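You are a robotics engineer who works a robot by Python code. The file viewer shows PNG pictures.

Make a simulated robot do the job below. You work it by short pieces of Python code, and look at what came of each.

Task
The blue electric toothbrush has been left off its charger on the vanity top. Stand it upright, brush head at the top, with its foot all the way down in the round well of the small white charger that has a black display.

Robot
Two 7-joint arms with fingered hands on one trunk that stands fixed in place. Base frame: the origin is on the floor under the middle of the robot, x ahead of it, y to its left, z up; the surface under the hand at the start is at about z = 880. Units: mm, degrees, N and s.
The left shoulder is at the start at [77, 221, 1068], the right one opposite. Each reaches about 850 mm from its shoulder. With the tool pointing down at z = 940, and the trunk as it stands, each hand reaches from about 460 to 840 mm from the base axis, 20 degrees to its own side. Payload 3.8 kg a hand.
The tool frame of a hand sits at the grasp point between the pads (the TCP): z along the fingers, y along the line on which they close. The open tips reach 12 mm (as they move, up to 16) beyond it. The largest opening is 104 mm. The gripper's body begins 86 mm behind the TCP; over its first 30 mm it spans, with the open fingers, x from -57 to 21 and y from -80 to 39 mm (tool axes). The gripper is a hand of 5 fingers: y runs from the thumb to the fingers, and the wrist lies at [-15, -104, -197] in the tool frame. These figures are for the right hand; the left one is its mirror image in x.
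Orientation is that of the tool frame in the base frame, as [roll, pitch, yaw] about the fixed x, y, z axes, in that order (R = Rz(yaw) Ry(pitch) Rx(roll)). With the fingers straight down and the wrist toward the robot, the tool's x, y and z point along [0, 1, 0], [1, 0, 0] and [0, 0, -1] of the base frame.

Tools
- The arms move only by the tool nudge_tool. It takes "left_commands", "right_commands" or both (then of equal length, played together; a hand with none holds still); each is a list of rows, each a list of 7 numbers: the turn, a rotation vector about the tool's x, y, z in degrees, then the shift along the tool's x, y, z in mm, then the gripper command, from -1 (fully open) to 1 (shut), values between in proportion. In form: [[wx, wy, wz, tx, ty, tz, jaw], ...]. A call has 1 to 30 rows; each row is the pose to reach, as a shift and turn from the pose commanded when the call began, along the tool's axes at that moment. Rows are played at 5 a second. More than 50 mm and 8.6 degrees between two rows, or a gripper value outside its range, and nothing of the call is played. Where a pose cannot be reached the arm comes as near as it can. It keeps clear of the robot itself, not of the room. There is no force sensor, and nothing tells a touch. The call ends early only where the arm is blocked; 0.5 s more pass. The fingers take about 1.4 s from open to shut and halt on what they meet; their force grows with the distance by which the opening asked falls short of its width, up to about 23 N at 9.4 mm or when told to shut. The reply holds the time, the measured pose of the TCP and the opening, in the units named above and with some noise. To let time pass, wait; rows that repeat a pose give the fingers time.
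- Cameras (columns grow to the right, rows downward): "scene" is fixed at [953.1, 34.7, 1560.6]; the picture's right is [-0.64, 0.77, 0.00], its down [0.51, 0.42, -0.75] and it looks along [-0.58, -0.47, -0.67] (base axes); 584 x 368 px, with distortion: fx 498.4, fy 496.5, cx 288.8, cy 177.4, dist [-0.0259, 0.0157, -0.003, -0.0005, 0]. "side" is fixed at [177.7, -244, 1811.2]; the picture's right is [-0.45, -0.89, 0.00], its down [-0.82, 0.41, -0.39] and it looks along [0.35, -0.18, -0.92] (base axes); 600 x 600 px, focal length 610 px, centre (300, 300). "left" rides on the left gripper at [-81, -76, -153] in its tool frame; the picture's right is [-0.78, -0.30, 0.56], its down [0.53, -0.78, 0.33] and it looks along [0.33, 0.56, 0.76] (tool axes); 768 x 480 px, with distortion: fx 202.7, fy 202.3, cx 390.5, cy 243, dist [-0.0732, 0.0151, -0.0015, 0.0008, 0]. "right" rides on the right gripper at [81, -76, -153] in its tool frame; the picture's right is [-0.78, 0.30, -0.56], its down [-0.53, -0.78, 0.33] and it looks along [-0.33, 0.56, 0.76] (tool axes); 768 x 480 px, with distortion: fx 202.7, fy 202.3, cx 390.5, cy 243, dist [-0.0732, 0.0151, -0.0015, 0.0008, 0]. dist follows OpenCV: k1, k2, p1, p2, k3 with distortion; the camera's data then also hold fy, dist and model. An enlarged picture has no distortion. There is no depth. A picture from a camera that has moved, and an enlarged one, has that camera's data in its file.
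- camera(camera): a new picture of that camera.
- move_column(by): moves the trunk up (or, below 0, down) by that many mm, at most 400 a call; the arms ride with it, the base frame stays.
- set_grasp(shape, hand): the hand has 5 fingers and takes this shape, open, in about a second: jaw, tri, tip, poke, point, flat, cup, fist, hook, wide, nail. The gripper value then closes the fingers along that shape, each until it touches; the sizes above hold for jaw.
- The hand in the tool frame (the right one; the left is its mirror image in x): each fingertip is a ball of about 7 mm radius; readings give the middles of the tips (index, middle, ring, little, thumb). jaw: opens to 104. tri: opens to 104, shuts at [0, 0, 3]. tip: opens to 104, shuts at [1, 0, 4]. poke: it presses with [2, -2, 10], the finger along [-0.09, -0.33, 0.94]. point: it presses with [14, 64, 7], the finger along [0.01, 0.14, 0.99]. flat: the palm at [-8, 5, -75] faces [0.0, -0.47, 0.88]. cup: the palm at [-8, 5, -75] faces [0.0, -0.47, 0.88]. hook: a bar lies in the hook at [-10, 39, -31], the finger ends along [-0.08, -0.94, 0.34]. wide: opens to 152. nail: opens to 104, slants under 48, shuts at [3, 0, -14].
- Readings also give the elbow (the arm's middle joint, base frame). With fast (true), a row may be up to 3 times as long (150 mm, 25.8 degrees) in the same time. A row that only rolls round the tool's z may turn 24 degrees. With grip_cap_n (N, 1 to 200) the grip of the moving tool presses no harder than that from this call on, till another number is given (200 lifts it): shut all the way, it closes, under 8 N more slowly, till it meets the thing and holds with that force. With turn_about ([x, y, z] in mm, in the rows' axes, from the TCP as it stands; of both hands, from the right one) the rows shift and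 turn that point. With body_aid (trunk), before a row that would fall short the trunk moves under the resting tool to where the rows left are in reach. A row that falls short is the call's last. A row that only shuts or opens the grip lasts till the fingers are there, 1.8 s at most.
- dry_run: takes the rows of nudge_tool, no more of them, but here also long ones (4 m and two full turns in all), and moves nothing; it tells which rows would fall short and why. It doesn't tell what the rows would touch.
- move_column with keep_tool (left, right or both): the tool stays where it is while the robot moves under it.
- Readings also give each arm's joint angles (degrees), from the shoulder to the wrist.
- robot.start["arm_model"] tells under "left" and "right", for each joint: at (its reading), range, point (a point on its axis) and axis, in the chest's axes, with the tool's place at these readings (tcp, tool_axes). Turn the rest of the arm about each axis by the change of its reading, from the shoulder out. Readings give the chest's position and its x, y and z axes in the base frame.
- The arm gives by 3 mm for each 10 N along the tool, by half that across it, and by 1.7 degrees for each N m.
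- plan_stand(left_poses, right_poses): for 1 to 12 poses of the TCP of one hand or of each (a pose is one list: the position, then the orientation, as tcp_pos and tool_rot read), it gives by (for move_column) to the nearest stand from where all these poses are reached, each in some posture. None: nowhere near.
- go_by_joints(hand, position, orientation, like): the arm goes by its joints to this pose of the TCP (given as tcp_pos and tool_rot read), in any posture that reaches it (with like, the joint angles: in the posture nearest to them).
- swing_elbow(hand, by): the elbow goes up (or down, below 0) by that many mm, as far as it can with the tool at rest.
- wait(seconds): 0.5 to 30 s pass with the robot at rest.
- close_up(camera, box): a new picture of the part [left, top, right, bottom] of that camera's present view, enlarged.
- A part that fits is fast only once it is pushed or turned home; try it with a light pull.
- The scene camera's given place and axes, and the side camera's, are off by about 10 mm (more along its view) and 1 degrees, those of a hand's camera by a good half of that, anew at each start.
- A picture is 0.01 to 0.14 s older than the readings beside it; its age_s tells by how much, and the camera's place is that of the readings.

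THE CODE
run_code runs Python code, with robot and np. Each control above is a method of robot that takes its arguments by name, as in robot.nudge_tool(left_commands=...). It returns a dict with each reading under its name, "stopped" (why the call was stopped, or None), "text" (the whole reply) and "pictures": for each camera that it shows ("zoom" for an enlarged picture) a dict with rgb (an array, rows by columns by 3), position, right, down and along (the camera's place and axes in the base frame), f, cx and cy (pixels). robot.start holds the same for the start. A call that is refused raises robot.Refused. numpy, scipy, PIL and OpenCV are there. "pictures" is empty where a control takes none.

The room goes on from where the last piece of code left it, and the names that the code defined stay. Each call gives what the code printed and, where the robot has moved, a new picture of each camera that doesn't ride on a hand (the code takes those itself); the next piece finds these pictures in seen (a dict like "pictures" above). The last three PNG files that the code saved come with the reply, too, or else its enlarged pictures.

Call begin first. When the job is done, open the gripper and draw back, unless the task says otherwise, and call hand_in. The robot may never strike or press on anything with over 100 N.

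Request:
begin()

```text
The code runs in /workdir/runs/start0.
t: 0.0
left_tcp_pos: [423.5, -80.0, 1159.8]
left_tool_rot: [-180.0, 0.0, 90.0]
left_grip_width: 103.5
left_shape: jaw
left_fingertips: [[-5.9, 58.1, 3.6], [10.7, 58.8, 4.5], [27.9, 59.8, 0.9], [42.4, 57.4, -19.2], [-0.5, -59.5, 2.1]]
left_joint angles: [128.7, 6.2, -63.4, 92.2, 78.0, -115.2, 80.5]
left_elbow: [338.1, 225.6, 1202.8]
right_tcp_pos: [295.9, -450.0, 1151.2]
right_tool_rot: [180.0, 0.0, 89.9]
right_grip_width: 103.5
right_shape: jaw
right_fingertips: [[5.5, 57.9, 2.5], [-10.6, 58.8, 3.9], [-27.7, 59.2, 0.2], [-43.3, 56.9, -19.5], [0.2, -59.2, 1.9]]
right_joint angles: [-36.8, 78.6, 114.9, 113.9, 101.3, -115.2, 14.9]
right_elbow: [45.4, -514.5, 1056.5]
trunk travel left (down, up): [-155.0, 302.0]
chest position: [38.7, 0.0, 1077.0]
chest axes: [[0.9718, 0.0, -0.2359], [0.0, 1.0, 0.0001], [0.2359, -0.0001, 0.9718]]
at 0 s; pictures: scene, side
```

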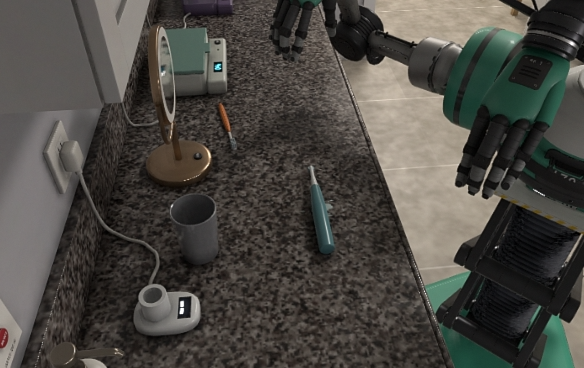

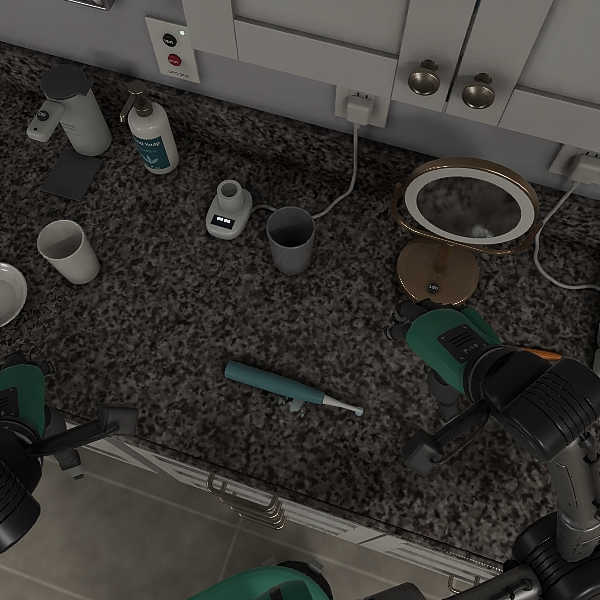

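```python
import numpy as np, cv2
from PIL import Image
print(robot.start.keys())
print(robot.start['text'])
print(robot.start['arm_model'])
for k,v in robot.start['pictures'].items():
    print(k,{a:b for a,b in v.items() if a!='rgb'})
Z={}
Z['a']=robot.close_up(camera='side',box=[210,320,380,490])['pictures']['zoom']
Z['b']=robot.close_up(camera='side',box=[180,160,330,310])['pictures']['zoom']
Z['c']=robot.close_up(camera='scene',box=[250,155,390,265])['pictures']['zoom']
Z['d']=robot.close_up(camera='scene',box=[115,265,225,345])['pictures']['zoom']
for k,v in Z.items():
    print(k,v['rgb'].shape,{a:b for a,b in v.items() if a!='rgb'})
```

```text
dict_keys(['stopped', 'text', 't', 'left_tcp_pos', 'left_tool_rot', 'left_grip_width', 'left_shape', 'left_fingertips', 'left_joint angles', 'left_elbow', 'right_tcp_pos', 'right_tool_rot', 'right_grip_width', 'right_shape', 'right_fingertips', 'right_joint angles', 'right_elbow', 'trunk travel left (down, up)', 'chest position', 'chest axes', 'pictures', 'arm_model'])
t: 0.0
left_tcp_pos: [423.5, -80.0, 1159.8]
left_tool_rot: [-180.0, 0.0, 90.0]
left_grip_width: 103.5
left_shape: jaw
left_fingertips: [[-5.9, 58.1, 3.6], [10.7, 58.8, 4.5], [27.9, 59.8, 0.9], [42.4, 57.4, -19.2], [-0.5, -59.5, 2.1]]
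left_joint angles: [128.7, 6.2, -63.4, 92.2, 78.0, -115.2, 80.5]
left_elbow: [338.1, 225.6, 1202.8]
right_tcp_pos: [295.9, -450.0, 1151.2]
right_tool_rot: [180.0, 0.0, 89.9]
right_grip_width: 103.5
right_shape: jaw
right_fingertips: [[5.5, 57.9, 2.5], [-10.6, 58.8, 3.9], [-27.7, 59.2, 0.2], [-43.3, 56.9, -19.5], [0.2, -59.2, 1.9]]
right_joint angles: [-36.8, 78.6, 114.9, 113.9, 101.3, -115.2, 14.9]
right_elbow: [45.4, -514.5, 1056.5]
trunk travel left (down, up): [-155.0, 302.0]
chest position: [38.7, 0.0, 1077.0]
chest axes: [[0.9718, 0.0, -0.2359], [0.0, 1.0, 0.0001], [0.2359, -0.0001, 0.9718]]
{'left': {'at': [128.73, 6.24, -63.44, 92.22, 77.97, -115.17, 80.51], 'range': [[-66.0, 170.0], [-23.0, 147.0], [-147.0, 147.0], [2.0, 144.0], [-164.0, 164.0], [-115.0, 115.0], [-172.0, 172.0]], 'point': [[39.7, 152.2, 0.2], [39.7, 221.2, 0.2], [107.6, 230.8, 54.7], [260.1, 226.7, 194.0], [258.2, 135.2, 253.2], [206.0, -63.9, 339.2], [248.6, -63.9, 304.3]], 'axis': [[0.0, -1.0, 0.0001], [-0.6258, 0.0001, 0.78], [-0.7754, -0.1087, -0.6221], [0.5976, -0.4446, -0.6672], [0.234, 0.8927, -0.3853], [-0.6255, -0.1652, -0.7626], [-0.7732, -0.0001, 0.6342]], 'slides': [False, False, False, False, False, False, False], 'tcp': [354.1, -78.9, 172.1], 'tool_axes': [[-0.0002, 1.0, -0.0002], [0.9718, 0.0003, 0.2358], [0.2358, -0.0001, -0.9718]]}, 'right': {'at': [-36.78, 78.6, 114.9, 113.85, 101.34, -115.17, 14.87], 'range': [[-66.0, 170.0], [-23.0, 147.0], [-147.0, 147.0], [2.0, 144.0], [-164.0, 164.0], [-115.0, 115.0], [-172.0, 172.0]], 'point': [[39.7, -151.9, 0.2], [39.7, -221.0, 0.2], [29.3, -306.8, -13.6], [10.9, -512.5, -17.4], [33.8, -516.8, 89.1], [84.2, -464.9, 300.1], [126.7, -464.9, 265.2]], 'axis': [[0.0, -1.0, 0.0001], [-0.8011, 0.0001, 0.5986], [-0.1183, -0.9803, -0.1581], [-0.9737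, 0.0833, 0.2122], [0.2261, 0.2326, 0.9459], [0.1626, -0.9665, 0.1988], [0.7731, -0.0004, -0.6342]], 'slides': [False, False, False, False, False, False, False], 'tcp': [232.2, -450.0, 133.0], 'tool_axes': [[0.0002, 1.0, -0.0004], [0.9718, -0.0001, 0.2358], [0.2358, -0.0004, -0.9718]]}}
scene {'position': array([ 953.1,   34.7, 1560.6]), 'right': array([-0.6362,  0.7715,  0.    ]), 'down': array([ 0.5135,  0.4235, -0.7464]), 'along': array([-0.5758, -0.4749, -0.6655]), 'f': 498.4, 'cx': 288.8, 'cy': 177.4, 'fy': 496.5, 'dist': array([-0.0259,  0.0157, -0.003 , -0.0005,  0.    ]), 'model': 'radial', 'age_s': 0.044}
right {'position': array([ 219.7, -369.6, 1303. ]), 'right': array([ 0.2956, -0.7763,  0.5569]), 'down': array([-0.7762, -0.5349, -0.3336]), 'along': array([ 0.5568, -0.3336, -0.7606]), 'f': 202.7, 'cx': 390.5, 'cy': 243.0, 'fy': 202.3, 'dist': array([-0.0732,  0.0151, -0.0015,  0.0008,  0.    ]), 'model': 'radial', 'age_s': 0.032}
left {'position': array([ 347.1, -159.6, 1314.3]), 'right': array([-0.2953, -0.7765, -0.5566]), 'down': array([-0.7772,  0.5341, -0.3327]), 'along': array([ 0.5557,  0.3344, -0.7613]), 'f': 202.7, 'cx': 390.5, 'cy': 243.0, 'fy': 202.3, 'dist': array([-0.0732,  0.0151, -0.0015,  0.0008,  0.    ]), 'model': 'radial', 'age_s': 0.031}
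side {'position': array([ 177.7, -244. , 1811.2]), 'right': array([-0.4469, -0.8946,  0.    ]), 'down': array([-0.8225,  0.4109, -0.3933]), 'along': array([ 0.3518, -0.1758, -0.9194]), 'f': 609.7, 'cx': 300.0, 'cy': 300.0, 'age_s': 0.09}
a (600, 600, 3) {'position': array([ 177.7, -244. , 1811.2]), 'right': array([-0.4469, -0.8946,  0.    ]), 'down': array([-0.8225,  0.4109, -0.3933]), 'along': array([ 0.3518, -0.1758, -0.9194]), 'f': 2151.7, 'cx': 317.6, 'cy': -70.6, 'age_s': 0.09}
b (600, 600, 3) {'position': array([ 177.7, -244. , 1811.2]), 'right': array([-0.4469, -0.8946,  0.    ]), 'down': array([-0.8225,  0.4109, -0.3933]), 'along': array([ 0.3518, -0.1758, -0.9194]), 'f': 2438.6, 'cx': 480.0, 'cy': 560.0, 'age_s': 0.09}
c (372, 584, 3) {'position': array([ 953.1,   34.7, 1560.6]), 'right': array([-0.6362,  0.7715,  0.    ]), 'down': array([ 0.5135,  0.4235, -0.7464]), 'along': array([-0.5758, -0.4749, -0.6655]), 'f': 1674.4, 'cx': 186.7, 'cy': 75.4, 'age_s': 0.044}
d (372, 584, 3) {'position': array([ 953.1,   34.7, 1560.6]), 'right': array([-0.6362,  0.7715,  0.    ]), 'down': array([ 0.5135,  0.4235, -0.7464]), 'along': array([-0.5758, -0.4749, -0.6655]), 'f': 2271.8, 'cx': 836.4, 'cy': -401.9, 'age_s': 0.044}
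at 0 s; pictures: 003_zoom.png, 004_zoom.png, 005_zoom.png
```

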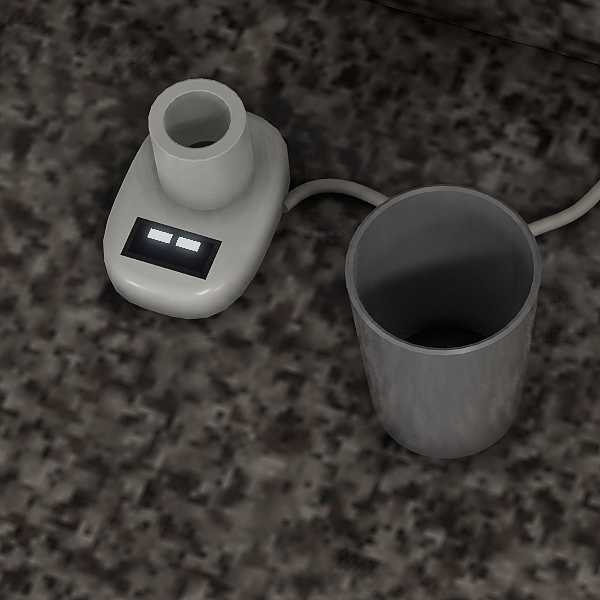

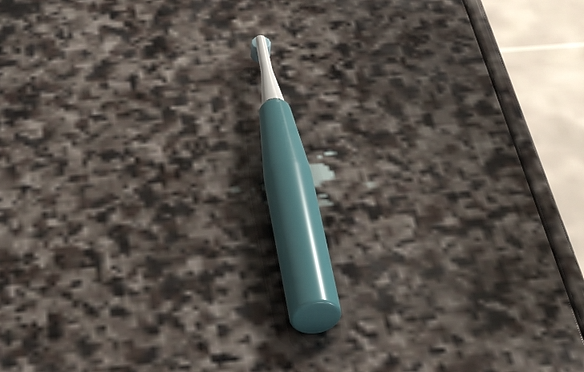

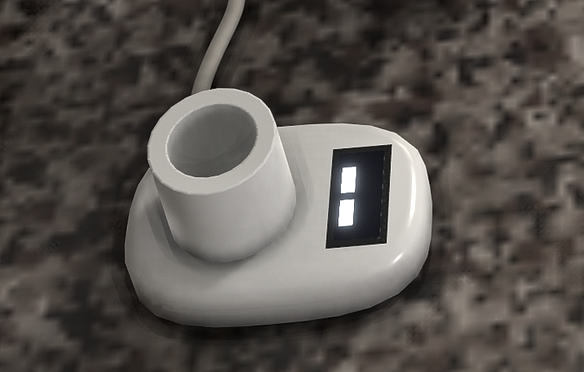

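```python
def save(p,name,gain=1.0,scale=1):
    im=np.clip((p['rgb']/255.)**(1/gain)*255,0,255).astype(np.uint8)
    if scale!=1: im=cv2.resize(im,None,fx=scale,fy=scale,interpolation=cv2.INTER_CUBIC)
    Image.fromarray(im).save(name)
def ray(p,u,v):
    fx=p['f'];fy=p.get('fy',fx)
    if 'dist' in p:
        K=np.array([[fx,0,p['cx']],[0,fy,p['cy']],[0,0,1]])
        x,y=cv2.undistortPointsIter(np.array([[[u,v]]],float),K,np.array(p['dist'],float),None,None,(3,100,1e-9))[0,0]
    else:
        x=(u-p['cx'])/fx;y=(v-p['cy'])/fy
    d=x*np.array(p['right'])+y*np.array(p['down'])+np.array(p['along'])
    return np.array(p['position'],float),d/np.linalg.norm(d)
def proj(p,X):
    d=np.array(X,float)-p['position']
    x=d@p['right']/(d@p['along']);y=d@p['down']/(d@p['along'])
    if 'dist' in p:
        k1,k2,p1,p2,k3=p['dist'];r2=x*x+y*y;s=1+k1*r2+k2*r2*r2+k3*r2**3
        x,y=x*s+2*p1*x*y+p2*(r2+2*x*x),y*s+p1*(r2+2*y*y)+2*p2*x*y
    return np.array([p['cx']+p['f']*x,p['cy']+p.get('fy',p['f'])*y])
def onz(p,u,v,z):
    o,d=ray(p,u,v);return o+d*(z-o[2])/d[2]
def tri(*obs):
    A=np.zeros((3,3));b=np.zeros(3);rs=[]
    for p,u,v in obs:
        o,d=ray(p,u,v);M=np.eye(3)-np.outer(d,d);A+=M;b+=M@o;rs.append((o,M))
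    X=np.linalg.solve(A,b)
    return X.round(1),[round(float(np.linalg.norm(M@(X-o))),1) for o,M in rs]
np.set_printoptions(suppress=True,precision=3)
print('well',tri((Z['b'],197,119),(Z['d'],212,141)))
print('disp',tri((Z['b'],174,240),(Z['d'],347,196)))
save(Z['a'],'a.png',1.5)
save(robot.start['pictures']['left'],'l.png',1.3)
save(robot.start['pictures']['right'],'r.png',1.3)
```

```text
well (array([ 747.4, -395.9,  938. ]), [1.5, 1.5])
disp (array([ 720.1, -368.9,  900.6]), [1.8, 1.8])
at 0 s; pictures: a.png, l.png, r.png
```

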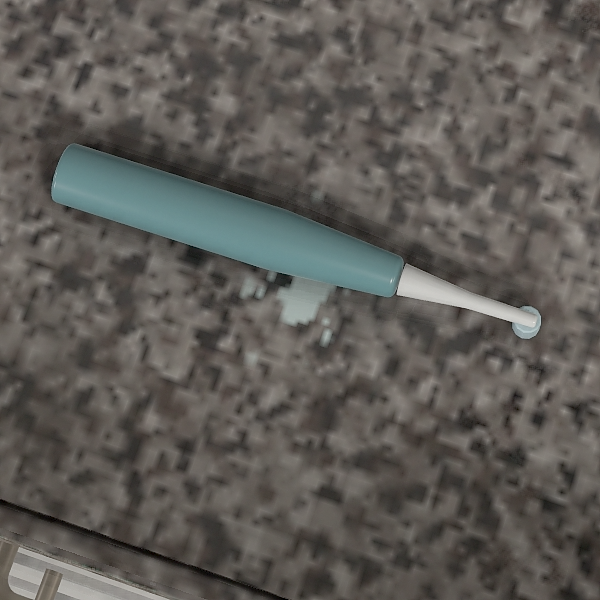

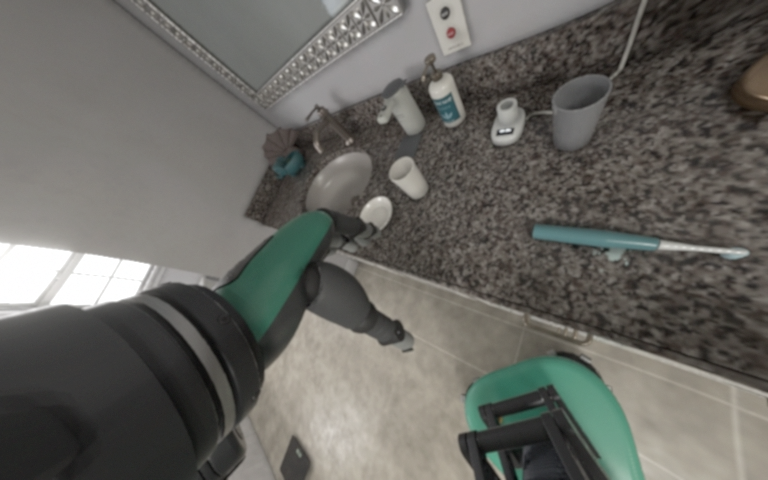

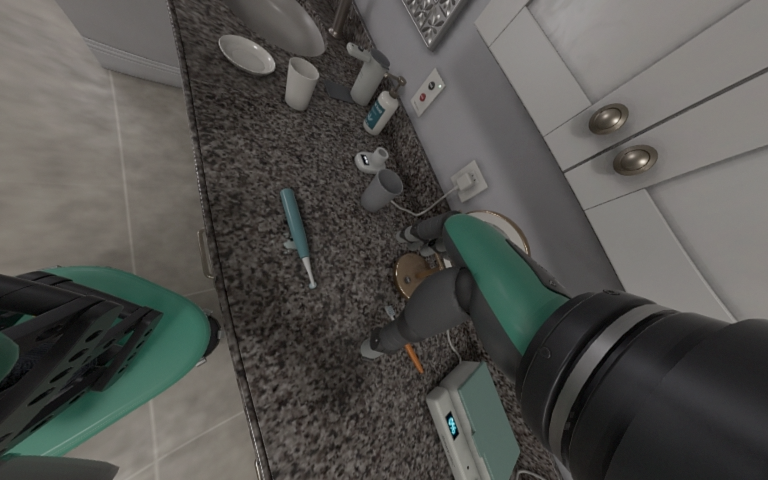

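```python
S=robot.start['pictures']
print('head',tri((Z['a'],527,322),(Z['c'],261,44)), tri((S['left'],736,254),(S['right'],313,286)))
print('neck',tri((Z['a'],400,278),(Z['c'],273,104)), tri((S['left'],659,245),(S['right'],305,257)))
print('foot',tri((Z['a'],61,174),(Z['c'],316,317)), tri((S['left'],534,232),(S['right'],286,190)))
print('well',tri((S['left'],507,104),(S['right'],383,154)))
print('cup top',tri((Z['b'],443,270),(S['scene'],194,210)),tri((S['left'],582,93),(S['right'],391,182)))
print('mirror base',tri((S['side'],433,287),(S['scene'],198,156)))
for uv in [(55,414),(250,487),(500,578)]:
    print('edge',onz(S['side'],*uv,880))
for uv in [(180,100),(400,160),(570,205)]:
    print('back',onz(S['side'],*uv,880))
print('knob1',tri((S['side'],423,80),(S['right'],608,119)))
print('knob2',tri((S['side'],478,93),(S['right'],635,160)))
print('cab corner',tri((S['side'],186,48),(S['right'],475,23),(S['scene'],105,106)))
print('plug',tri((S['side'],359,106),(S['right'],463,180),(S['scene'],70,156)))
print('mirror top',tri((S['side'],470,162),(S['scene'],158,25)))
print('soap top',tri((S['side'],137,88),(S['scene'],63,351)))
Z['e']=robot.close_up(camera='left',box=[470,60,770,290])['pictures']['zoom']
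Z['f']=robot.close_up(camera='right',box=[250,130,430,300])['pictures']['zoom']
```

```text
head (array([ 325.4, -420.6,  894.7]), [3.1, 3.1]) (array([ 338.3, -433.4,  847.3]), [0.6, 0.6])
neck (array([ 366.2, -380.2,  897.8]), [3.2, 3.2]) (array([ 381.9, -386.1,  859.5]), [0.8, 0.8])
foot (array([ 476.1, -268.3,  892.3]), [3.2, 3.2]) (array([ 502. , -266.4,  852.6]), [1.5, 1.5])
well (array([ 806.4, -414.2,  890.2]), [3.4, 3.4])
cup top (array([ 612.1, -445.4,  981.7]), [0.8, 0.8]) (array([ 647.1, -463.2,  949. ]), [0.7, 0.7])
mirror base (array([ 450.3, -624.9,  899.9]), [1.1, 1.1])
edge [531.815   0.314 880.   ]
edge [ 299.632 -222.878  880.   ]
edge [  33.769 -482.918  880.   ]
back [1013.678 -402.479  880.   ]
back [ 702.625 -712.222  880.   ]
back [ 483.773 -934.154  880.   ]
knob1 (array([ 525.7, -559.5, 1326.2]), [0.8, 0.8])
knob2 (array([ 485.8, -599.3, 1327.2]), [0.3, 0.3])
cab corner (array([ 738.8, -382.6, 1267.2]), [10.2, 5.9, 8.0])
plug (array([ 708. , -610.9, 1065.6]), [4.1, 6.0, 3.4])
mirror top (array([ 484.8, -629.3, 1198.9]), [3.1, 3.1])
soap top (array([ 897.5, -321.1, 1069.3]), [2.1, 2.1])
Traceback (most recent call last):
  File "code3", line 19, in <module>
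    Z['e']=robot.close_up(camera='left',box=[470,60,770,290])['pictures']['zoom']
           ~~~~~~~~~~~~~~^^^^^^^^^^^^^^^^^^^^^^^^^^^^^^^^^^^^
Refused: 770 is not a number from 0 to 768
at 0 s; pictures: none, as the robot has not moved
```

```python
from scipy.spatial.transform import Rotation as Rot
from scipy.optimize import least_squares
def R_of(rpy): return Rot.from_euler('xyz',rpy,degrees=True).as_matrix()
def rpy_of(R): return Rot.from_matrix(R).as_euler('xyz',degrees=True)
def rv(v): return Rot.from_rotvec(np.array(v,float),degrees=True).as_matrix()
AM=robot.start['arm_model']
st=robot.start
def chest(st): return np.array(st['chest position']),np.array(st['chest axes']).T
def fk(hand,q,ch=None):
    m=AM[hand];R=np.eye(3);t=np.zeros(3);pts=[]
    for i in range(7):
        a=np.array(m['axis'][i]);a=a/np.linalg.norm(a);p=np.array(m['point'][i])
        pts.append(R@p+t)
        Ri=rv(a*(q[i]-m['at'][i]));t=R@(p-Ri@p)+t;R=R@Ri
    P=R@np.array(m['tcp'])+t;T=R@np.array(m['tool_axes']).T
    c,C=ch if ch else chest(st)
    return C@P+c,C@T,np.array([C@p+c for p in pts])
def ik(hand,P,R,q0,ch=None,w=0.02):
    lo,hi=np.array(AM[hand]['range']).T
    q0=np.clip(q0,lo+1.1,hi-1.1)
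    def f(q):
        p,r,_=fk(hand,q,ch)
        return np.r_[p-P,Rot.from_matrix(R.T@r).as_rotvec(degrees=True)*4,w*(q-q0)]
    s=least_squares(f,q0,bounds=(lo+1,hi-1),max_nfev=60)
    return s.x,np.linalg.norm(s.fun[:6])
def frame(x,z):
    z=np.array(z,float);z/=np.linalg.norm(z);x=np.array(x,float);x-=z*(x@z);x/=np.linalg.norm(x)
    return np.c_[x,np.cross(z,x),z]
U=np.array([0.718,0.696,0]);U/=np.linalg.norm(U);N=np.array([U[1],-U[0],0]);UP=np.array([0,0,1.])
def hd(a): return np.array([np.cos(np.radians(a)),np.sin(np.radians(a)),0])
Pp=np.array([415,-330,895.])
RA=frame(-U,-UP);RC=frame(U,-UP)
Pw=np.array([747,-396,1000.])
def pose(P,R): return [float(x) for x in np.r_[P,rpy_of(R)]]
for nm,ps in [('A',[pose(Pp,RA)]),('C',[pose(Pp,RC)]),('endA',[pose(Pw,frame(UP,hd(-30)))]),('A both',[pose(Pp,RA),pose(Pp+[0,0,100],RA),pose(Pw,frame(UP,hd(-30)))]),('endC',[pose(Pw,frame(-UP,hd(-30)))])]:
    print(nm,robot.plan_stand(right_poses=ps)['text'])
print('left end',robot.plan_stand(left_poses=[pose(Pw,frame(-UP,hd(-70)))])['text'])
rng=np.random.default_rng(0)
lo,hi=np.array(AM['right']['range']).T
for nm,P,R in [('A',Pp,RA),('endA',Pw,frame(UP,hd(-30)))]:
  for dz in (0,150):
    c,C=chest(st);ch=(c+[0,0,dz],C)
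    print(nm,dz)
    for k in range(8):
        q,e=ik('right',P,R,rng.uniform(lo,hi)*0.6,ch,w=0.005)
        if e<3: print('  ',q.round(0),round(e,1),'elbow',fk('right',q,ch)[2][3].round(0))
```

```text
code4:36: UserWarning: Gimbal lock detected. Setting third angle to zero since it is not possible to uniquely determine all angles.
  for nm,ps in [('A',[pose(Pp,RA)]),('C',[pose(Pp,RC)]),('endA',[pose(Pw,frame(UP,hd(-30)))]),('A both',[pose(Pp,RA),pose(Pp+[0,0,100],RA),pose(Pw,frame(UP,hd(-30)))]),('endC',[pose(Pw,frame(-UP,hd(-30)))])]:
A by: 0.0
C by: 0.0
endA by: -100.0
A both by: -100.0
endC by: 0.0
code4:38: UserWarning: Gimbal lock detected. Setting third angle to zero since it is not possible to uniquely determine all angles.
  print('left end',robot.plan_stand(left_poses=[pose(Pw,frame(-UP,hd(-70)))])['text'])
left end by: None
A 0
   [ 96.  74. -77.  97. -56. 107.  76.] 0.0 elbow [ 186. -493. 1059.]
   [ 72.  70. -47.  97. -62. 114.  80.] 0.0 elbow [ 191. -487. 1020.]
   [-31. 113.  38.  97. -41.  95.  65.] 0.0 elbow [ 186. -483. 1145.]
   [ 72.  70. -47.  97. -62. 114.  80.] 0.0 elbow [ 191. -487. 1020.]
   [-23. 118.  26.  97. -36.  91.  60.] 0.0 elbow [ 188. -472. 1173.]
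   [-15. 138.   3.  97. -17.  84.  44.] 0.0 elbow [ 207. -416. 1245.]
   [ -25.  117.   29.   97.  143.  -92. -118.] 0.0 elbow [ 188. -475. 1165.]
A 150
   [  39.   56.  -24.   92.   94. -112. -110.] 0.0 elbow [ 176. -456. 1072.]
   [  39.   56.  -24.   92.   94. -112. -110.] 0.0 elbow [ 176. -456. 1071.]
   [-39. 140.   5.  92. -14.  67.  34.] 0.0 elbow [ 274. -406. 1333.]
   [ 111.  -22.  120.   92. -109.  -98.  161.] 0.0 elbow [ 357. -136. 1239.]
   [-51. 118.  35.  92. -43.  77.  53.] 0.0 elbow [ 226. -470. 1262.]
   [111. -22. 120.  92.  71.  98. -19.] 0.0 elbow [ 357. -136. 1239.]
   [111. -22. 120.  92.  71.  98. -19.] 0.0 elbow [ 357. -136. 1239.]
endA 0
   [ 67. -22.  33.  64.  62.  51. -19.] 0.0 elbow [ 315. -127.  924.]
   [  97.   32.  -94.   64.   -0.  -99. -171.] 0.0 elbow [ 338. -353. 1037.]
   [ 64. -15.  21.  64.  75.  57. -22.] 0.0 elbow [ 313. -154.  906.]
   [ 63. -13.  17.  64.  79.  59. -23.] 0.0 elbow [ 313. -164.  902.]
   [  97.   32.  -94.   64.   -0.  -99. -171.] 0.0 elbow [ 338. -353. 1037.]
   [ 61.  -1.  -1.  64. -82. -70. 157.] 0.0 elbow [ 312. -214.  892.]
   [ 67. -22.  33.  64.  62.  51. -19.] 0.0 elbow [ 315. -127.  924.]
   [ 62.  -8.  10.  64. -93. -64. 157.] 0.0 elbow [ 312. -184.  896.]
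endA 150
   [58. -3.  4. 43. 84. 67.  3.] 0.0 elbow [ 302. -207. 1030.]
   [ 62. -15.  35.  43.  50.  56.   8.] 0.0 elbow [ 308. -161. 1047.]
   [ 65. -19.  47.  43.  37.  53.  12.] 0.0 elbow [ 312. -149. 1058.]
   [  92.   19. -119.   43. -163.   90.   31.] 0.0 elbow [ 353. -291. 1145.]
   [  63.  -16.   39.   43. -134.  -55. -171.] 0.0 elbow [ 309. -157. 1050.]
at 0 s; pictures: scene, side
```

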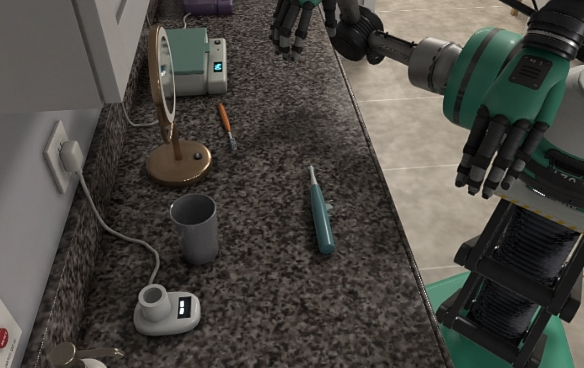

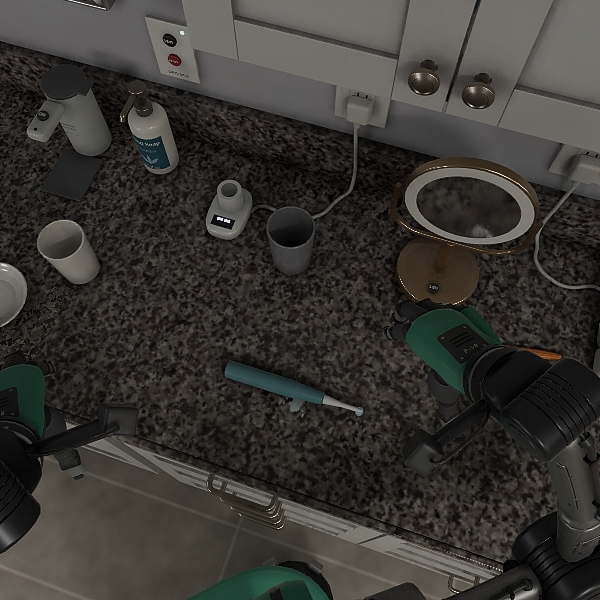

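```python
import warnings; warnings.filterwarnings('ignore')
st=robot.move_column(by=130)
print(st['text'])
for h in ('left','right'):
    p,r,_=fk(h,st[h+'_joint angles'],chest(st));print(p,rpy_of(r))
```

```text
t: 2.2
left_tcp_pos: [424.0, -79.8, 1289.1]
left_tool_rot: [-179.8, -0.1, 90.0]
left_grip_width: 103.5
left_shape: jaw
left_fingertips: [[-5.9, 58.1, 3.6], [10.7, 58.8, 4.5], [27.9, 59.8, 0.9], [42.4, 57.4, -19.2], [-0.5, -59.5, 2.1]]
left_joint angles: [112.6, 4.2, -61.0, 87.4, 68.0, -115.2, 73.3]
left_elbow: [310.2, 218.2, 1317.1]
right_tcp_pos: [296.3, -449.8, 1279.9]
right_tool_rot: [179.8, 0.0, 90.0]
right_grip_width: 103.5
right_shape: jaw
right_fingertips: [[5.5, 57.9, 2.5], [-10.6, 58.8, 3.9], [-27.7, 59.2, 0.2], [-43.3, 56.9, -19.5], [0.2, -59.2, 1.9]]
right_joint angles: [-3.0, 80.3, 69.1, 112.7, 92.9, -114.8, 15.2]
right_elbow: [41.3, -513.3, 1187.5]
trunk travel left (down, up): [-285.0, 172.0]
chest position: [-7.6, -0.5, 1214.7]
chest axes: [[0.9969, 0.0, -0.0783], [0.0, 1.0, 0.0002], [0.0783, -0.0002, 0.9969]]
[ 422.587  -79.548 1289.507] [-179.782   -0.165   89.985]
[ 295.447 -450.348 1280.353] [179.833  -0.123  89.868]
at 2 s; pictures: scene, side
```

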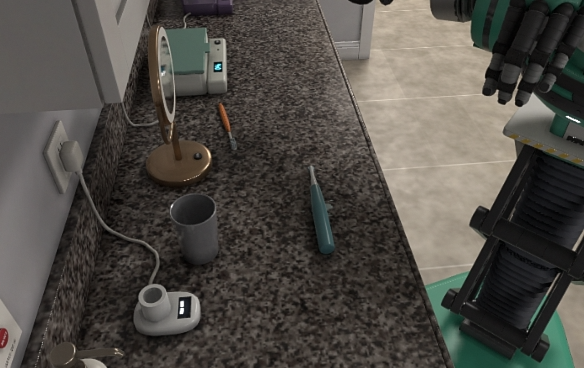

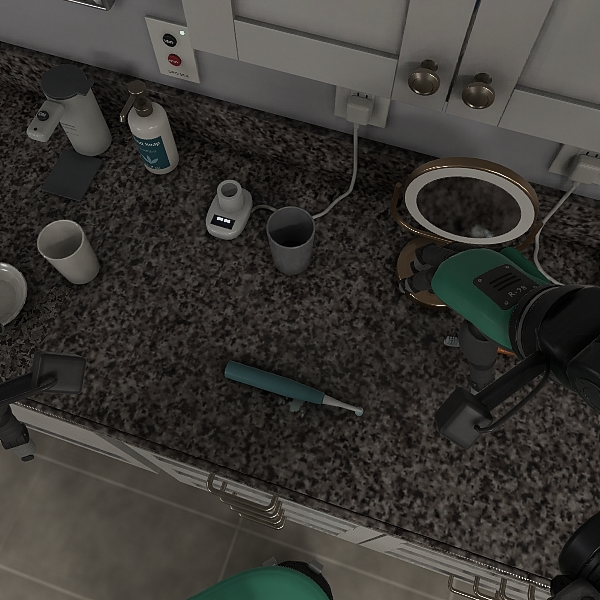

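```python
JAW={'left':-1.,'right':-1.}
def cur(h): return np.array(st[h+'_tcp_pos']),R_of(st[h+'_tool_rot'])
def rows_to(h,wps,step=30,astep=6,jaw=None):
    P0,R0=cur(h);rows=[];Pa,Ra=P0,R0;j=JAW[h] if jaw is None else jaw
    for Pb,Rb in wps:
        Pb=np.array(Pb,float);w=Rot.from_matrix(Ra.T@Rb).as_rotvec(degrees=True)
        n=int(max(1,np.ceil(np.linalg.norm(Pb-Pa)/step),np.ceil(np.linalg.norm(w)/astep)))
        for k in range(1,n+1):
            s=k/n;P=Pa+(Pb-Pa)*s;R=Ra@rv(w*s)
            rows.append([float(x) for x in np.r_[Rot.from_matrix(R0.T@R).as_rotvec(degrees=True),R0.T@(P-P0),j]])
        Pa,Ra=Pb,Rb
    return rows
def show(h='right'):
    P,R=cur(h)
    print('t',st['t'],h,'P',P,'x',R[:,0],'z',R[:,2],'w',st[h+'_grip_width'],'\n  q',st[h+'_joint angles'],'elbow',st[h+'_elbow'],'chest',st['chest position'],'stopped',st['stopped'])
def move(h,wps,step=30,astep=6,jaw=None,**kw):
    global st
    rows=rows_to(h,wps,step,astep,jaw)
    assert len(rows)<=30,len(rows)
    if jaw is not None: JAW[h]=jaw
    st=robot.nudge_tool(**{h+'_commands':rows},**kw);show(h)
    return st
def dry(h,wps,step=30,astep=6):
    print(robot.dry_run(**{h+'_commands':rows_to(h,wps,step,astep)})['text'])
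def unz(P): P=np.array(P,float);return np.array([P@U,P@N,P[2]])
def xyz(u,n,z): return U*u+N*n+UP*z
P,R=cur('left')
wp=[([400,230,1250],rv([15,0,0])@rv([0,-25,0])@R)]
dry('left',wp)
move('left',wp)
for nm,o in [('mirror L',((S['side'],393,205),)),]:
    pass
for uv in [(393,205),(540,222),(470,160),(465,252)]:
    o,d=ray(S['side'],*uv)
    print([unz(o+d*(z-o[2])/d[2]).round(0) for z in (1020,1100,1190)])
```

```text
every row is in reach
left fingertips at the last pose, as now bent (base frame): [[453.0, 219.0, 1270.0], [454.0, 236.0, 1274.0], [454.0, 251.0, 1283.0], [443.0, 262.0, 1302.0], [347.0, 237.0, 1225.0]]
t 4.9 left P [ 397.8  229.3 1249.8] x [-0.003  0.965  0.262] z [ 0.427  0.239 -0.872] w 103.5 
  q [123.7, 75.8, -75.9, 143.0, 67.3, -91.7, 53.6] elbow [115.2, 499.9, 1264.1] chest [-6.2, -0.5, 1212.7] stopped None
[array([ -11.,  812., 1020.]), array([ -14.,  760., 1100.]), array([ -18.,  702., 1190.])]
[array([-226.,  856., 1020.]), array([-208.,  800., 1100.]), array([-187.,  737., 1190.])]
[array([-102.,  931., 1020.]), array([ -96.,  867., 1100.]), array([ -89.,  795., 1190.])]
[array([-132.,  770., 1020.]), array([-123.,  722., 1100.]), array([-113.,  669., 1190.])]
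at 5 s; pictures: scene, side
```

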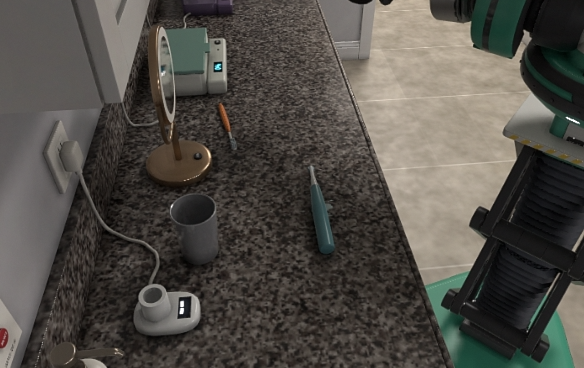

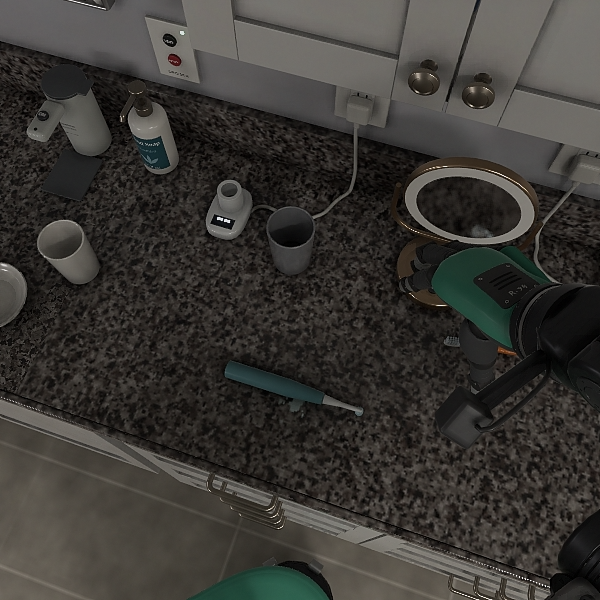

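```python
SIZE={'scene':(584,368),'side':(600,600),'left':(768,480),'right':(768,480)}
def full(cam):
    r=robot.camera(camera=cam);return r['pictures'][cam]
def look(cam,X,zoom=4,p=None):
    p=p or full(cam);W,H=SIZE[cam];u,v=proj(p,X);w,h=W/zoom,H/zoom
    l=float(np.clip(u-w/2,0,W-w));t=float(np.clip(v-h/2,0,H-h))
    r=robot.close_up(camera=cam,box=[int(l),int(t),int(l+w),int(t+h)])
    z=r['pictures']['zoom'];z['cam']=cam
    return z
CAL=[]
def calshot(pts,zoom=2.6):
    p=full('right');k=len(set(c['k'] for c in CAL))
    for X in pts:
        d=np.array(X)-p['position']
        if d@p['along']/np.linalg.norm(d)<0.55: continue
        z=look('right',X,zoom,p);z['k']=k;z['tcp']=cur('right');CAL.append(z)
    return p
T1=[420,-320,880];T2=[680,-300,880];T3=[330,-480,880]
FIX=[]
for cam in ('scene','side'):
    for X in (T1,T2,[560,-480,880],[560,-170,880]):
        FIX.append(look(cam,X,3))
R0=frame([0,1,0],-UP)
wp=[([400,-380,1100],rv([0,-15,0])@R0)]
dry('right',wp)
move('right',wp)
p=calshot([T1,T2,T3])
r=robot.camera(camera='right');print(r.keys())
save(p,'r.png',1.3)
```

```text
every row is in reach
right fingertips at the last pose, as now bent (base frame): [[455.0, -374.0, 1111.0], [456.0, -391.0, 1110.0], [455.0, -408.0, 1114.0], [449.0, -423.0, 1132.0], [342.0, -380.0, 1082.0]]
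t 7.0 right P [ 399.  -381.1 1099.2] x [ 0.003  1.    -0.002] z [ 0.25  -0.003 -0.968] w 103.3 
  q [-14.6, 54.2, 47.3, 137.6, 62.3, -81.0, 18.2] elbow [0.7, -471.5, 1057.5] chest [-6.3, -0.2, 1212.8] stopped None
dict_keys(['stopped', 'text', 'taken', 'pictures'])
at 7 s; pictures: scene, side, r.png
```

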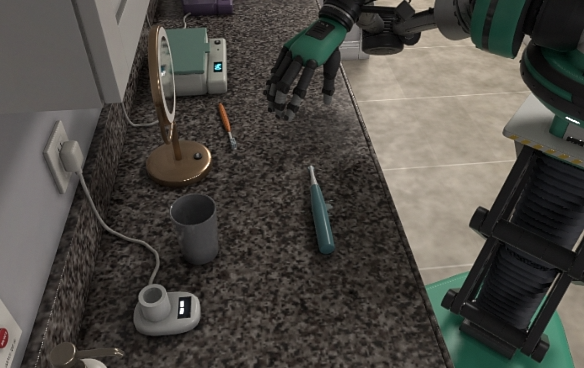

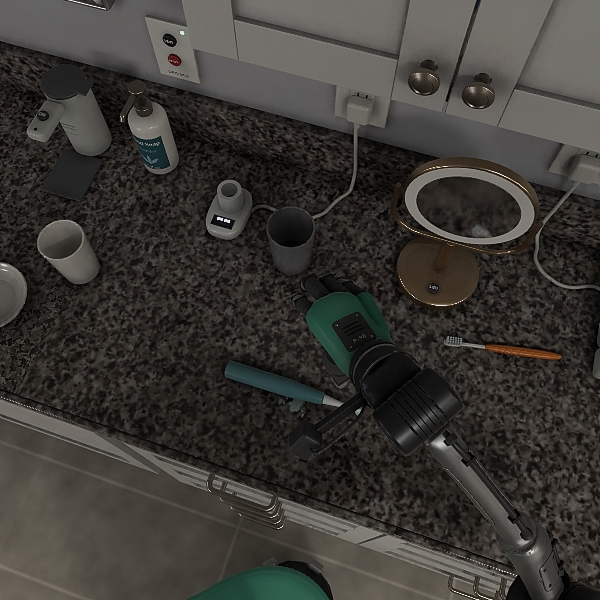

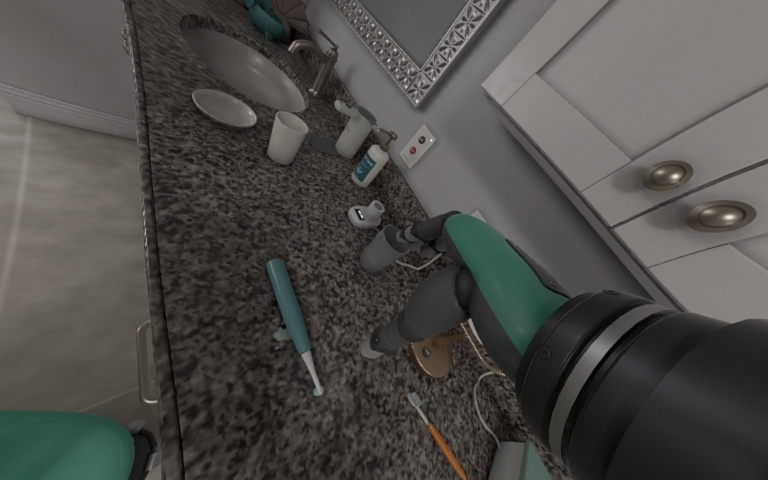

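```python
T4=[560,-200,880];T5=[747,-396,900]
for P,R in [([450,-300,1030],rv([0,0,25])@rv([0,-10,0])@R0),
            ([600,-330,1080],rv([0,0,-5])@rv([0,-12,0])@R0),
            ([560,-260,1040],rv([0,0,-40])@rv([0,-12,0])@R0),
            ([450,-300,1020],rv([0,0,-46])@rv([0,-5,0])@R0)]:
    move('right',[(P,R)])
    if st['stopped']: break
    p=calshot([T1,T4,T5])
save(p,'r.png',1.3)
print(len(CAL))
```

```text
t 8.5 right P [ 448.9 -299.4 1032.2] x [-0.423  0.906  0.   ] z [ 0.16   0.075 -0.984] w 103.3 
  q [-7.6, 70.1, 20.5, 126.6, 74.7, -60.1, 4.6] elbow [41.2, -497.5, 1114.7] chest [-7.1, -0.1, 1211.0] stopped None
t 10.3 right P [ 600.5 -328.4 1077. ] x [ 0.085  0.996 -0.002] z [ 0.204 -0.019 -0.979] w 103.3 
  q [51.2, 52.8, -26.2, 101.1, 42.8, -76.5, 29.4] elbow [188.3, -448.1, 1102.5] chest [-7.2, -1.1, 1213.1] stopped None
t 12.0 right P [ 559.7 -260.3 1040.7] x [0.643 0.766 0.005] z [ 0.169 -0.135 -0.976] w 103.3 
  q [52.6, 38.3, -38.8, 109.4, 11.0, -107.4, 67.7] elbow [226.8, -388.5, 1062.8] chest [-6.8, -0.7, 1213.1] stopped None
t 13.3 right P [ 448.2 -300.4 1019.9] x [0.721 0.693 0.003] z [ 0.058 -0.055 -0.997] w 103.3 
  q [38.3, 54.5, -28.8, 129.0, 26.2, -115.1, 79.4] elbow [154.8, -452.6, 1075.2] chest [-7.4, -0.5, 1213.2] stopped None
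14
at 13 s; pictures: scene, side, r.png
```

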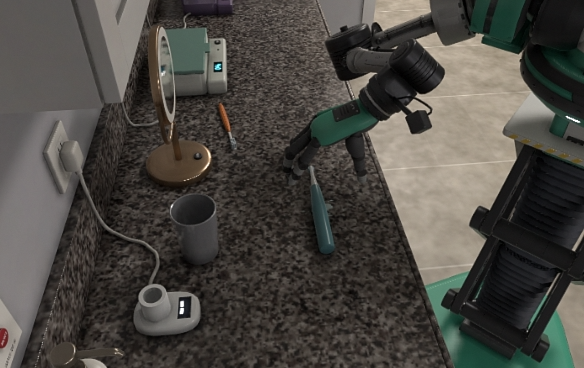

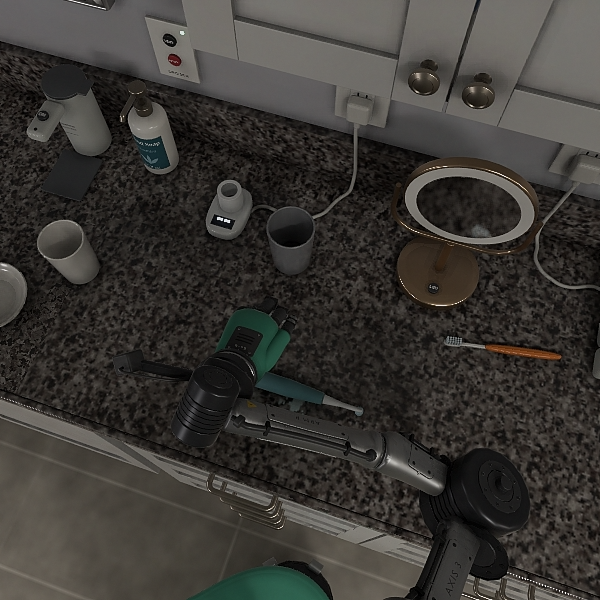

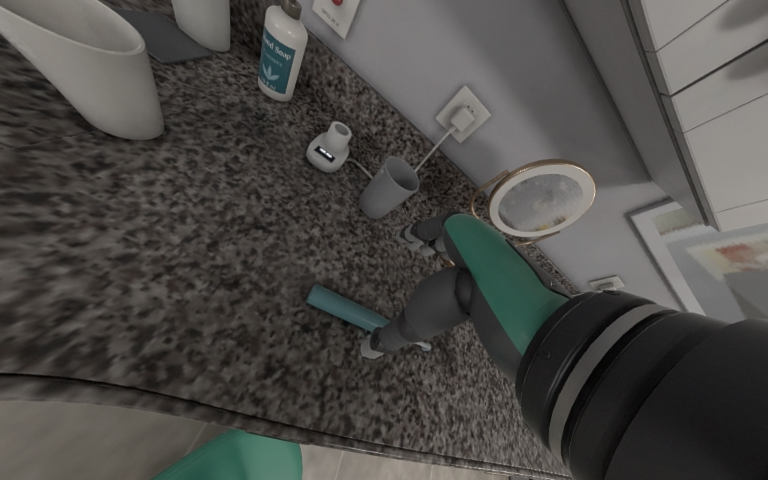

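```python
HP=np.array([[6,60,10],[-43,60,-19],[0,-62,10],[24,74,-40],[-58,74,-40],[-58,39,-100],[21,-80,-100],[-57,-80,-100],[81,-76,-153],[0,0,0]],float)
def obst(X):
    u,n,z=unz(X);d={}
    def box(lo,hi):
        p=np.array([u,n,z]);return float(np.linalg.norm(np.maximum(0,np.maximum(np.array(lo)-p,p-np.array(hi)))))
    d['counter']=box([-2000,360,0],[2000,1100,880])
    d['cab']=box([-2000,780,1255],[285,1100,2500])
    d['knob']=box([-95,745,1300],[15,800,1350])
    d['mirror']=box([-220,745,880],[0,830,1210])
    d['cup']=float(np.hypot(max(0,np.hypot(X[0]-612,X[1]+445)-37),max(0,z-985)))
    d['soap']=float(np.hypot(max(0,np.hypot(X[0]-897,X[1]+321)-40),max(0,z-1085)))
    d['wall']=990-n
    return d
def clear(q,ch=None):
    P,R,J=fk('right',q,ch);pts=[(P+R@h,25 if i==8 else 5,'hand%d'%i) for i,h in enumerate(HP)]
    pts+=[(J[3],65,'elbow'),(J[5],60,'wrist'),(J[6],45,'w7')]+[(J[3]+(J[5]-J[3])*s,45,'fore') for s in (.25,.5,.75)]
    best=min((v-r,nm,k) for X,r,nm in pts for k,v in obst(X).items())
    return round(best[0]),best[1],best[2]
qc=np.array(st['right_joint angles'])
Ppre=np.array([415,-330,1020.])
for q0 in ([-25,117,29,97,-37,92,62],[30,90,-20,100,-20,90,60],[-15,138,3,97,-17,84,44]):
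    qt,e=ik('right',Ppre,RA,np.array(q0,float));print(qt.round(0),e,fk('right',qt)[2][3],clear(qt))
qt,e=ik('right',Ppre,RA,np.array([-15,125,10,100,-25,85,50.]))
for s in np.linspace(0,1,11):
    q=qc+(qt-qc)*s;P,R,J=fk('right',q)
    print(q.round(0),P.round(0),'wrist',J[5].round(0),'elb',J[3].round(0),clear(q))
```

```text
[-44. 126.  31.  85. -32.  91.  55.] 0.005837742104563698 [ 188.145 -447.242 1314.3  ] (82, 'wrist', 'mirror')
[ 71.  62. -57.  85. -66. 114.  76.] 0.023928316281138125 [ 182.396 -468.884 1161.772] (82, 'wrist', 'mirror')
[-36. 142.   9.  85. -13.  85.  41.] 0.005519305981487356 [ 205.72  -397.727 1368.181] (82, 'wrist', 'mirror')
[  38.   54.  -29.  129.   26. -115.   79.] [ 448. -301. 1019.] wrist [ 354. -225. 1207.] elb [ 155. -451. 1074.] (119, 'hand0', 'cup')
[ 31.  63. -24. 125.  22. -95.  76.] [ 496. -356. 1015.] wrist [ 368. -277. 1180.] elb [ 120. -475. 1092.] (54, 'hand0', 'cup')
[ 23.  71. -20. 120.  17. -75.  73.] [ 533. -408. 1026.] wrist [ 374. -329. 1162.] elb [  92. -494. 1119.] (49, 'hand4', 'mirror')
[ 15.  79. -15. 116.  12. -55.  70.] [ 561. -445. 1049.] wrist [ 375. -377. 1153.] elb [  72. -506. 1153.] (49, 'hand5', 'mirror')
[  8.  87. -11. 111.   7. -34.  66.] [ 580. -456. 1072.] wrist [ 376. -417. 1155.] elb [  62. -513. 1191.] (52, 'hand2', 'cup')
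[  0.  95.  -6. 107.   3. -14.  63.] [ 588. -443. 1085.] wrist [ 380. -448. 1166.] elb [  63. -513. 1231.] (54, 'hand7', 'mirror')
[ -7. 103.  -2. 103.  -2.   6.  60.] [ 583. -413. 1082.] wrist [ 390. -466. 1182.] elb [  75. -506. 1268.] (45, 'hand7', 'mirror')
[-15. 111.   3.  98.  -7.  26.  57.] [ 560. -378. 1064.] wrist [ 408. -470. 1200.] elb [  96. -493. 1302.] (60, 'hand2', 'cup')
[-23. 119.   7.  94. -11.  46.  53.] [ 519. -349. 1039.] wrist [ 434. -460. 1214.] elb [ 125. -474. 1327.] (53, 'wrist', 'mirror')
[-30. 128.  12.  89. -16.  67.  50.] [ 467. -333. 1021.] wrist [ 465. -434. 1221.] elb [ 160. -449. 1344.] (54, 'wrist', 'mirror')
[-38. 136.  16.  85. -21.  87.  47.] [ 415. -330. 1020.] wrist [ 498. -395. 1217.] elb [ 198. -420. 1350.] (82, 'wrist', 'mirror')
at 13 s; pictures: none, as the robot has not moved
```

```python
qt,e=ik('right',np.array([425,-315,1030.]),RA,np.array([10,105,-20,90,-40,98,60.]));print(qt.round(0),e,clear(qt),fk('right',qt)[2][3])
way=[qc,np.array([45,54,-36,127,10,-80,75.]),np.array([48,55,-40,124,-10,-35,72.]),np.array([48,58,-40,120,-40,25,70.]),np.array([42,70,-40,108,-55,70,66.]),qt]
for a,b in zip(way[:-1],way[1:]):
    for s in (0.33,0.67,1):
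        q=a+(b-a)*s;P,R,J=fk('right',q)
        print(q.round(0),P.round(0),'cam',(P+R@HP[8]).round(0),'wrist',J[5].round(0),'elb',J[3].round(0),clear(q))
    print()
print(fk('left',st['left_joint angles'])[2].round(0))
```

```text
[-39. 138.  18.  84. -19.  87.  48.] 0.012115700150728746 (96, 'wrist', 'cab') [ 205.802 -409.63  1353.694]
[  41.   54.  -31.  128.   21. -104.   78.] [ 493. -282. 1041.] cam [ 448. -165. 1183.] wrist [ 357. -220. 1207.] elb [ 160. -450. 1077.] (120, 'hand0', 'cup')
[ 43.  54. -34. 128.  15. -92.  76.] [ 532. -259. 1072.] cam [ 446. -148. 1198.] wrist [ 360. -215. 1208.] elb [ 166. -449. 1081.] (136, 'elbow', 'counter')
[ 45.  54. -36. 127.  10. -80.  75.] [ 561. -232. 1107.] cam [ 439. -131. 1210.] wrist [ 363. -210. 1208.] elb [ 171. -447. 1085.] (140, 'elbow', 'counter')

[ 46.  54. -37. 126.   3. -65.  74.] [ 584. -202. 1148.] cam [ 428. -120. 1217.] wrist [ 368. -211. 1206.] elb [ 172. -448. 1087.] (142, 'elbow', 'counter')
[ 47.  55. -39. 125.  -3. -50.  73.] [ 591. -166. 1188.] cam [ 412. -111. 1217.] wrist [ 372. -212. 1204.] elb [ 174. -449. 1090.] (145, 'elbow', 'counter')
[ 48.  55. -40. 124. -10. -35.  72.] [ 583. -128. 1218.] cam [ 395. -106. 1208.] wrist [ 377. -213. 1201.] elb [ 175. -450. 1093.] (148, 'elbow', 'counter')

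[ 48.  56. -40. 123. -20. -15.  71.] [ 557.  -87. 1238.] cam [ 377. -113. 1187.] wrist [ 383. -222. 1199.] elb [ 172. -453. 1096.] (151, 'elbow', 'counter')
[ 48.  57. -40. 121. -30.   5.  71.] [ 518.  -51. 1227.] cam [ 362. -132. 1157.] wrist [ 389. -231. 1197.] elb [ 169. -456. 1099.] (154, 'elbow', 'counter')
[ 48.  58. -40. 120. -40.  25.  70.] [ 479.  -33. 1186.] cam [ 355. -163. 1127.] wrist [ 394. -240. 1195.] elb [ 166. -459. 1102.] (157, 'elbow', 'counter')

[ 46.  62. -40. 116. -45.  40.  69.] [ 472.  -68. 1117.] cam [ 361. -219. 1094.] wrist [ 407. -274. 1177.] elb [ 151. -470. 1110.] (165, 'elbow', 'counter')
[ 44.  66. -40. 112. -50.  55.  67.] [ 456. -122. 1048.] cam [ 361. -284. 1070.] wrist [ 416. -311. 1160.] elb [ 136. -481. 1120.] (141, 'hand2', 'counter')
[ 42.  70. -40. 108. -55.  70.  66.] [ 428. -190.  991.] cam [ 354. -350. 1059.] wrist [ 420. -350. 1147.] elb [ 122. -489. 1131.] (90, 'hand2', 'counter')

[ 15.  92. -21. 100. -43.  76.  60.] [ 388. -361.  977.] cam [ 301. -488. 1086.] wrist [ 382. -491. 1159.] elb [  59. -514. 1217.] (66, 'wrist', 'mirror')
[-12. 116.  -1.  92. -31.  82.  54.] [ 386. -416. 1028.] cam [ 322. -522. 1171.] wrist [ 412. -506. 1231.] elb [  96. -485. 1322.] (37, 'wrist', 'mirror')
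[-39. 138.  18.  84. -19.  87.  48.] [ 425. -315. 1030.] cam [ 420. -426. 1183.] wrist [ 508. -380. 1227.] elb [ 206. -410. 1354.] (96, 'wrist', 'cab')

[[  32.  152. 1210.]
 [  32.  221. 1210.]
 [  51.  306. 1221.]
 [ 116.  497. 1265.]
 [ 163.  412. 1315.]
 [ 220.  208. 1383.]
 [ 268.  215. 1359.]]
at 13 s; pictures: none, as the robot has not moved
```

```python
def ik_elb(P,R,ze,q0,ch=None):
    lo,hi=np.array(AM['right']['range']).T
    def f(q):
        p,r,J=fk('right',q,ch)
        return np.r_[p-P,Rot.from_matrix(R.T@r).as_rotvec(degrees=True)*4,0.1*(J[3][2]-ze)]
    s=least_squares(f,np.clip(q0,lo+1.1,hi-1.1),bounds=(lo+1,hi-1),max_nfev=300)
    return s.x,np.linalg.norm(s.fun[:6])
def goq(q):
    global st
    P,R,_=fk('right',q)
    st=robot.go_by_joints(hand='right',position=[float(x) for x in P],orientation=[float(x) for x in rpy_of(R)],like=[float(x) for x in q]);show()
for z in (990,897):
    q=np.array([60,65,-45,95,-62,110,76.])
    for ze in (1080,1120,1160,1200,1250,1300):
        q,e=ik_elb(np.array([420,-325,z]),RA,ze,q);print(z,q.round(0),round(e,1),fk('right',q)[2][3].round(0),clear(q))
for q in way[1:4]:
    goq(q)
    if st['stopped'] or np.abs(np.array(st['right_joint angles'])-q).max()>25: print('differs');break
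```

```text
990 [ 62.  59. -49.  84. -71. 114.  75.] 0.8 [ 185. -461. 1136.] (86, 'wrist', 'mirror')
990 [ 62.  59. -49.  84. -71. 114.  75.] 0.3 [ 186. -461. 1137.] (86, 'wrist', 'mirror')
990 [ 71.  62. -62.  84. -66. 110.  73.] 0.0 [ 185. -467. 1160.] (86, 'wrist', 'mirror')
990 [ 90.  64. -88.  84. -57. 103.  69.] 0.0 [ 185. -472. 1200.] (86, 'wrist', 'mirror')
990 [ 114.   62. -121.   84.  -46.   95.   63.] 0.0 [ 189. -466. 1250.] (86, 'wrist', 'mirror')
990 [ 130.   53. -146.   84.  -33.   88.   55.] 0.0 [ 199. -446. 1299.] (86, 'wrist', 'mirror')
897 [ 46.  52. -37.  80. -85. 112.  68.] 0.0 [ 178. -440. 1080.] (2, 'hand0', 'counter')
897 [ 58.  58. -58.  80. -74. 104.  66.] 0.0 [ 182. -457. 1120.] (2, 'hand0', 'counter')
897 [ 75.  62. -83.  80. -64.  96.  63.] 0.0 [ 189. -464. 1160.] (2, 'hand0', 'counter')
897 [  94.   61. -109.   80.  -54.   89.   59.] 0.0 [ 200. -462. 1200.] (2, 'hand0', 'counter')
897 [ 113.   54. -139.   80.  -38.   81.   51.] 0.0 [ 219. -445. 1250.] (2, 'hand0', 'counter')
897 [ 117.   51. -146.   80.  -33.   79.   48.] 0.2 [ 225. -436. 1264.] (2, 'hand0', 'counter')
t 14.7 right P [ 560.9 -232.5 1106.6] x [0.301 0.925 0.232] z [ 0.581  0.015 -0.814] w 103.3 
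  q [61.4, 62.6, -54.6, 127.2, 14.5, -78.0, 85.8] elbow [172.3, -471.1, 1137.5] chest [-7.5, 2.1, 1213.7] stopped None
t 16.2 right P [ 581.8 -125.6 1217.6] x [-0.321  0.947 -0.01 ] z [ 0.869  0.29  -0.402] w 103.3 
  q [60.4, 60.8, -54.3, 124.2, -15.4, -37.3, 85.2] elbow [180.0, -466.2, 1135.2] chest [-7.5, 2.0, 1214.0] stopped None
t 18.1 right P [ 479.6  -30.6 1185.8] x [-0.602  0.287 -0.745] z [ 0.688  0.66  -0.302] w 103.3 
  q [48.8, 58.0, -41.1, 120.0, -39.3, 24.7, 69.3] elbow [168.2, -456.9, 1103.2] chest [-7.3, -0.0, 1213.7] stopped None
at 18 s; pictures: scene, side
```

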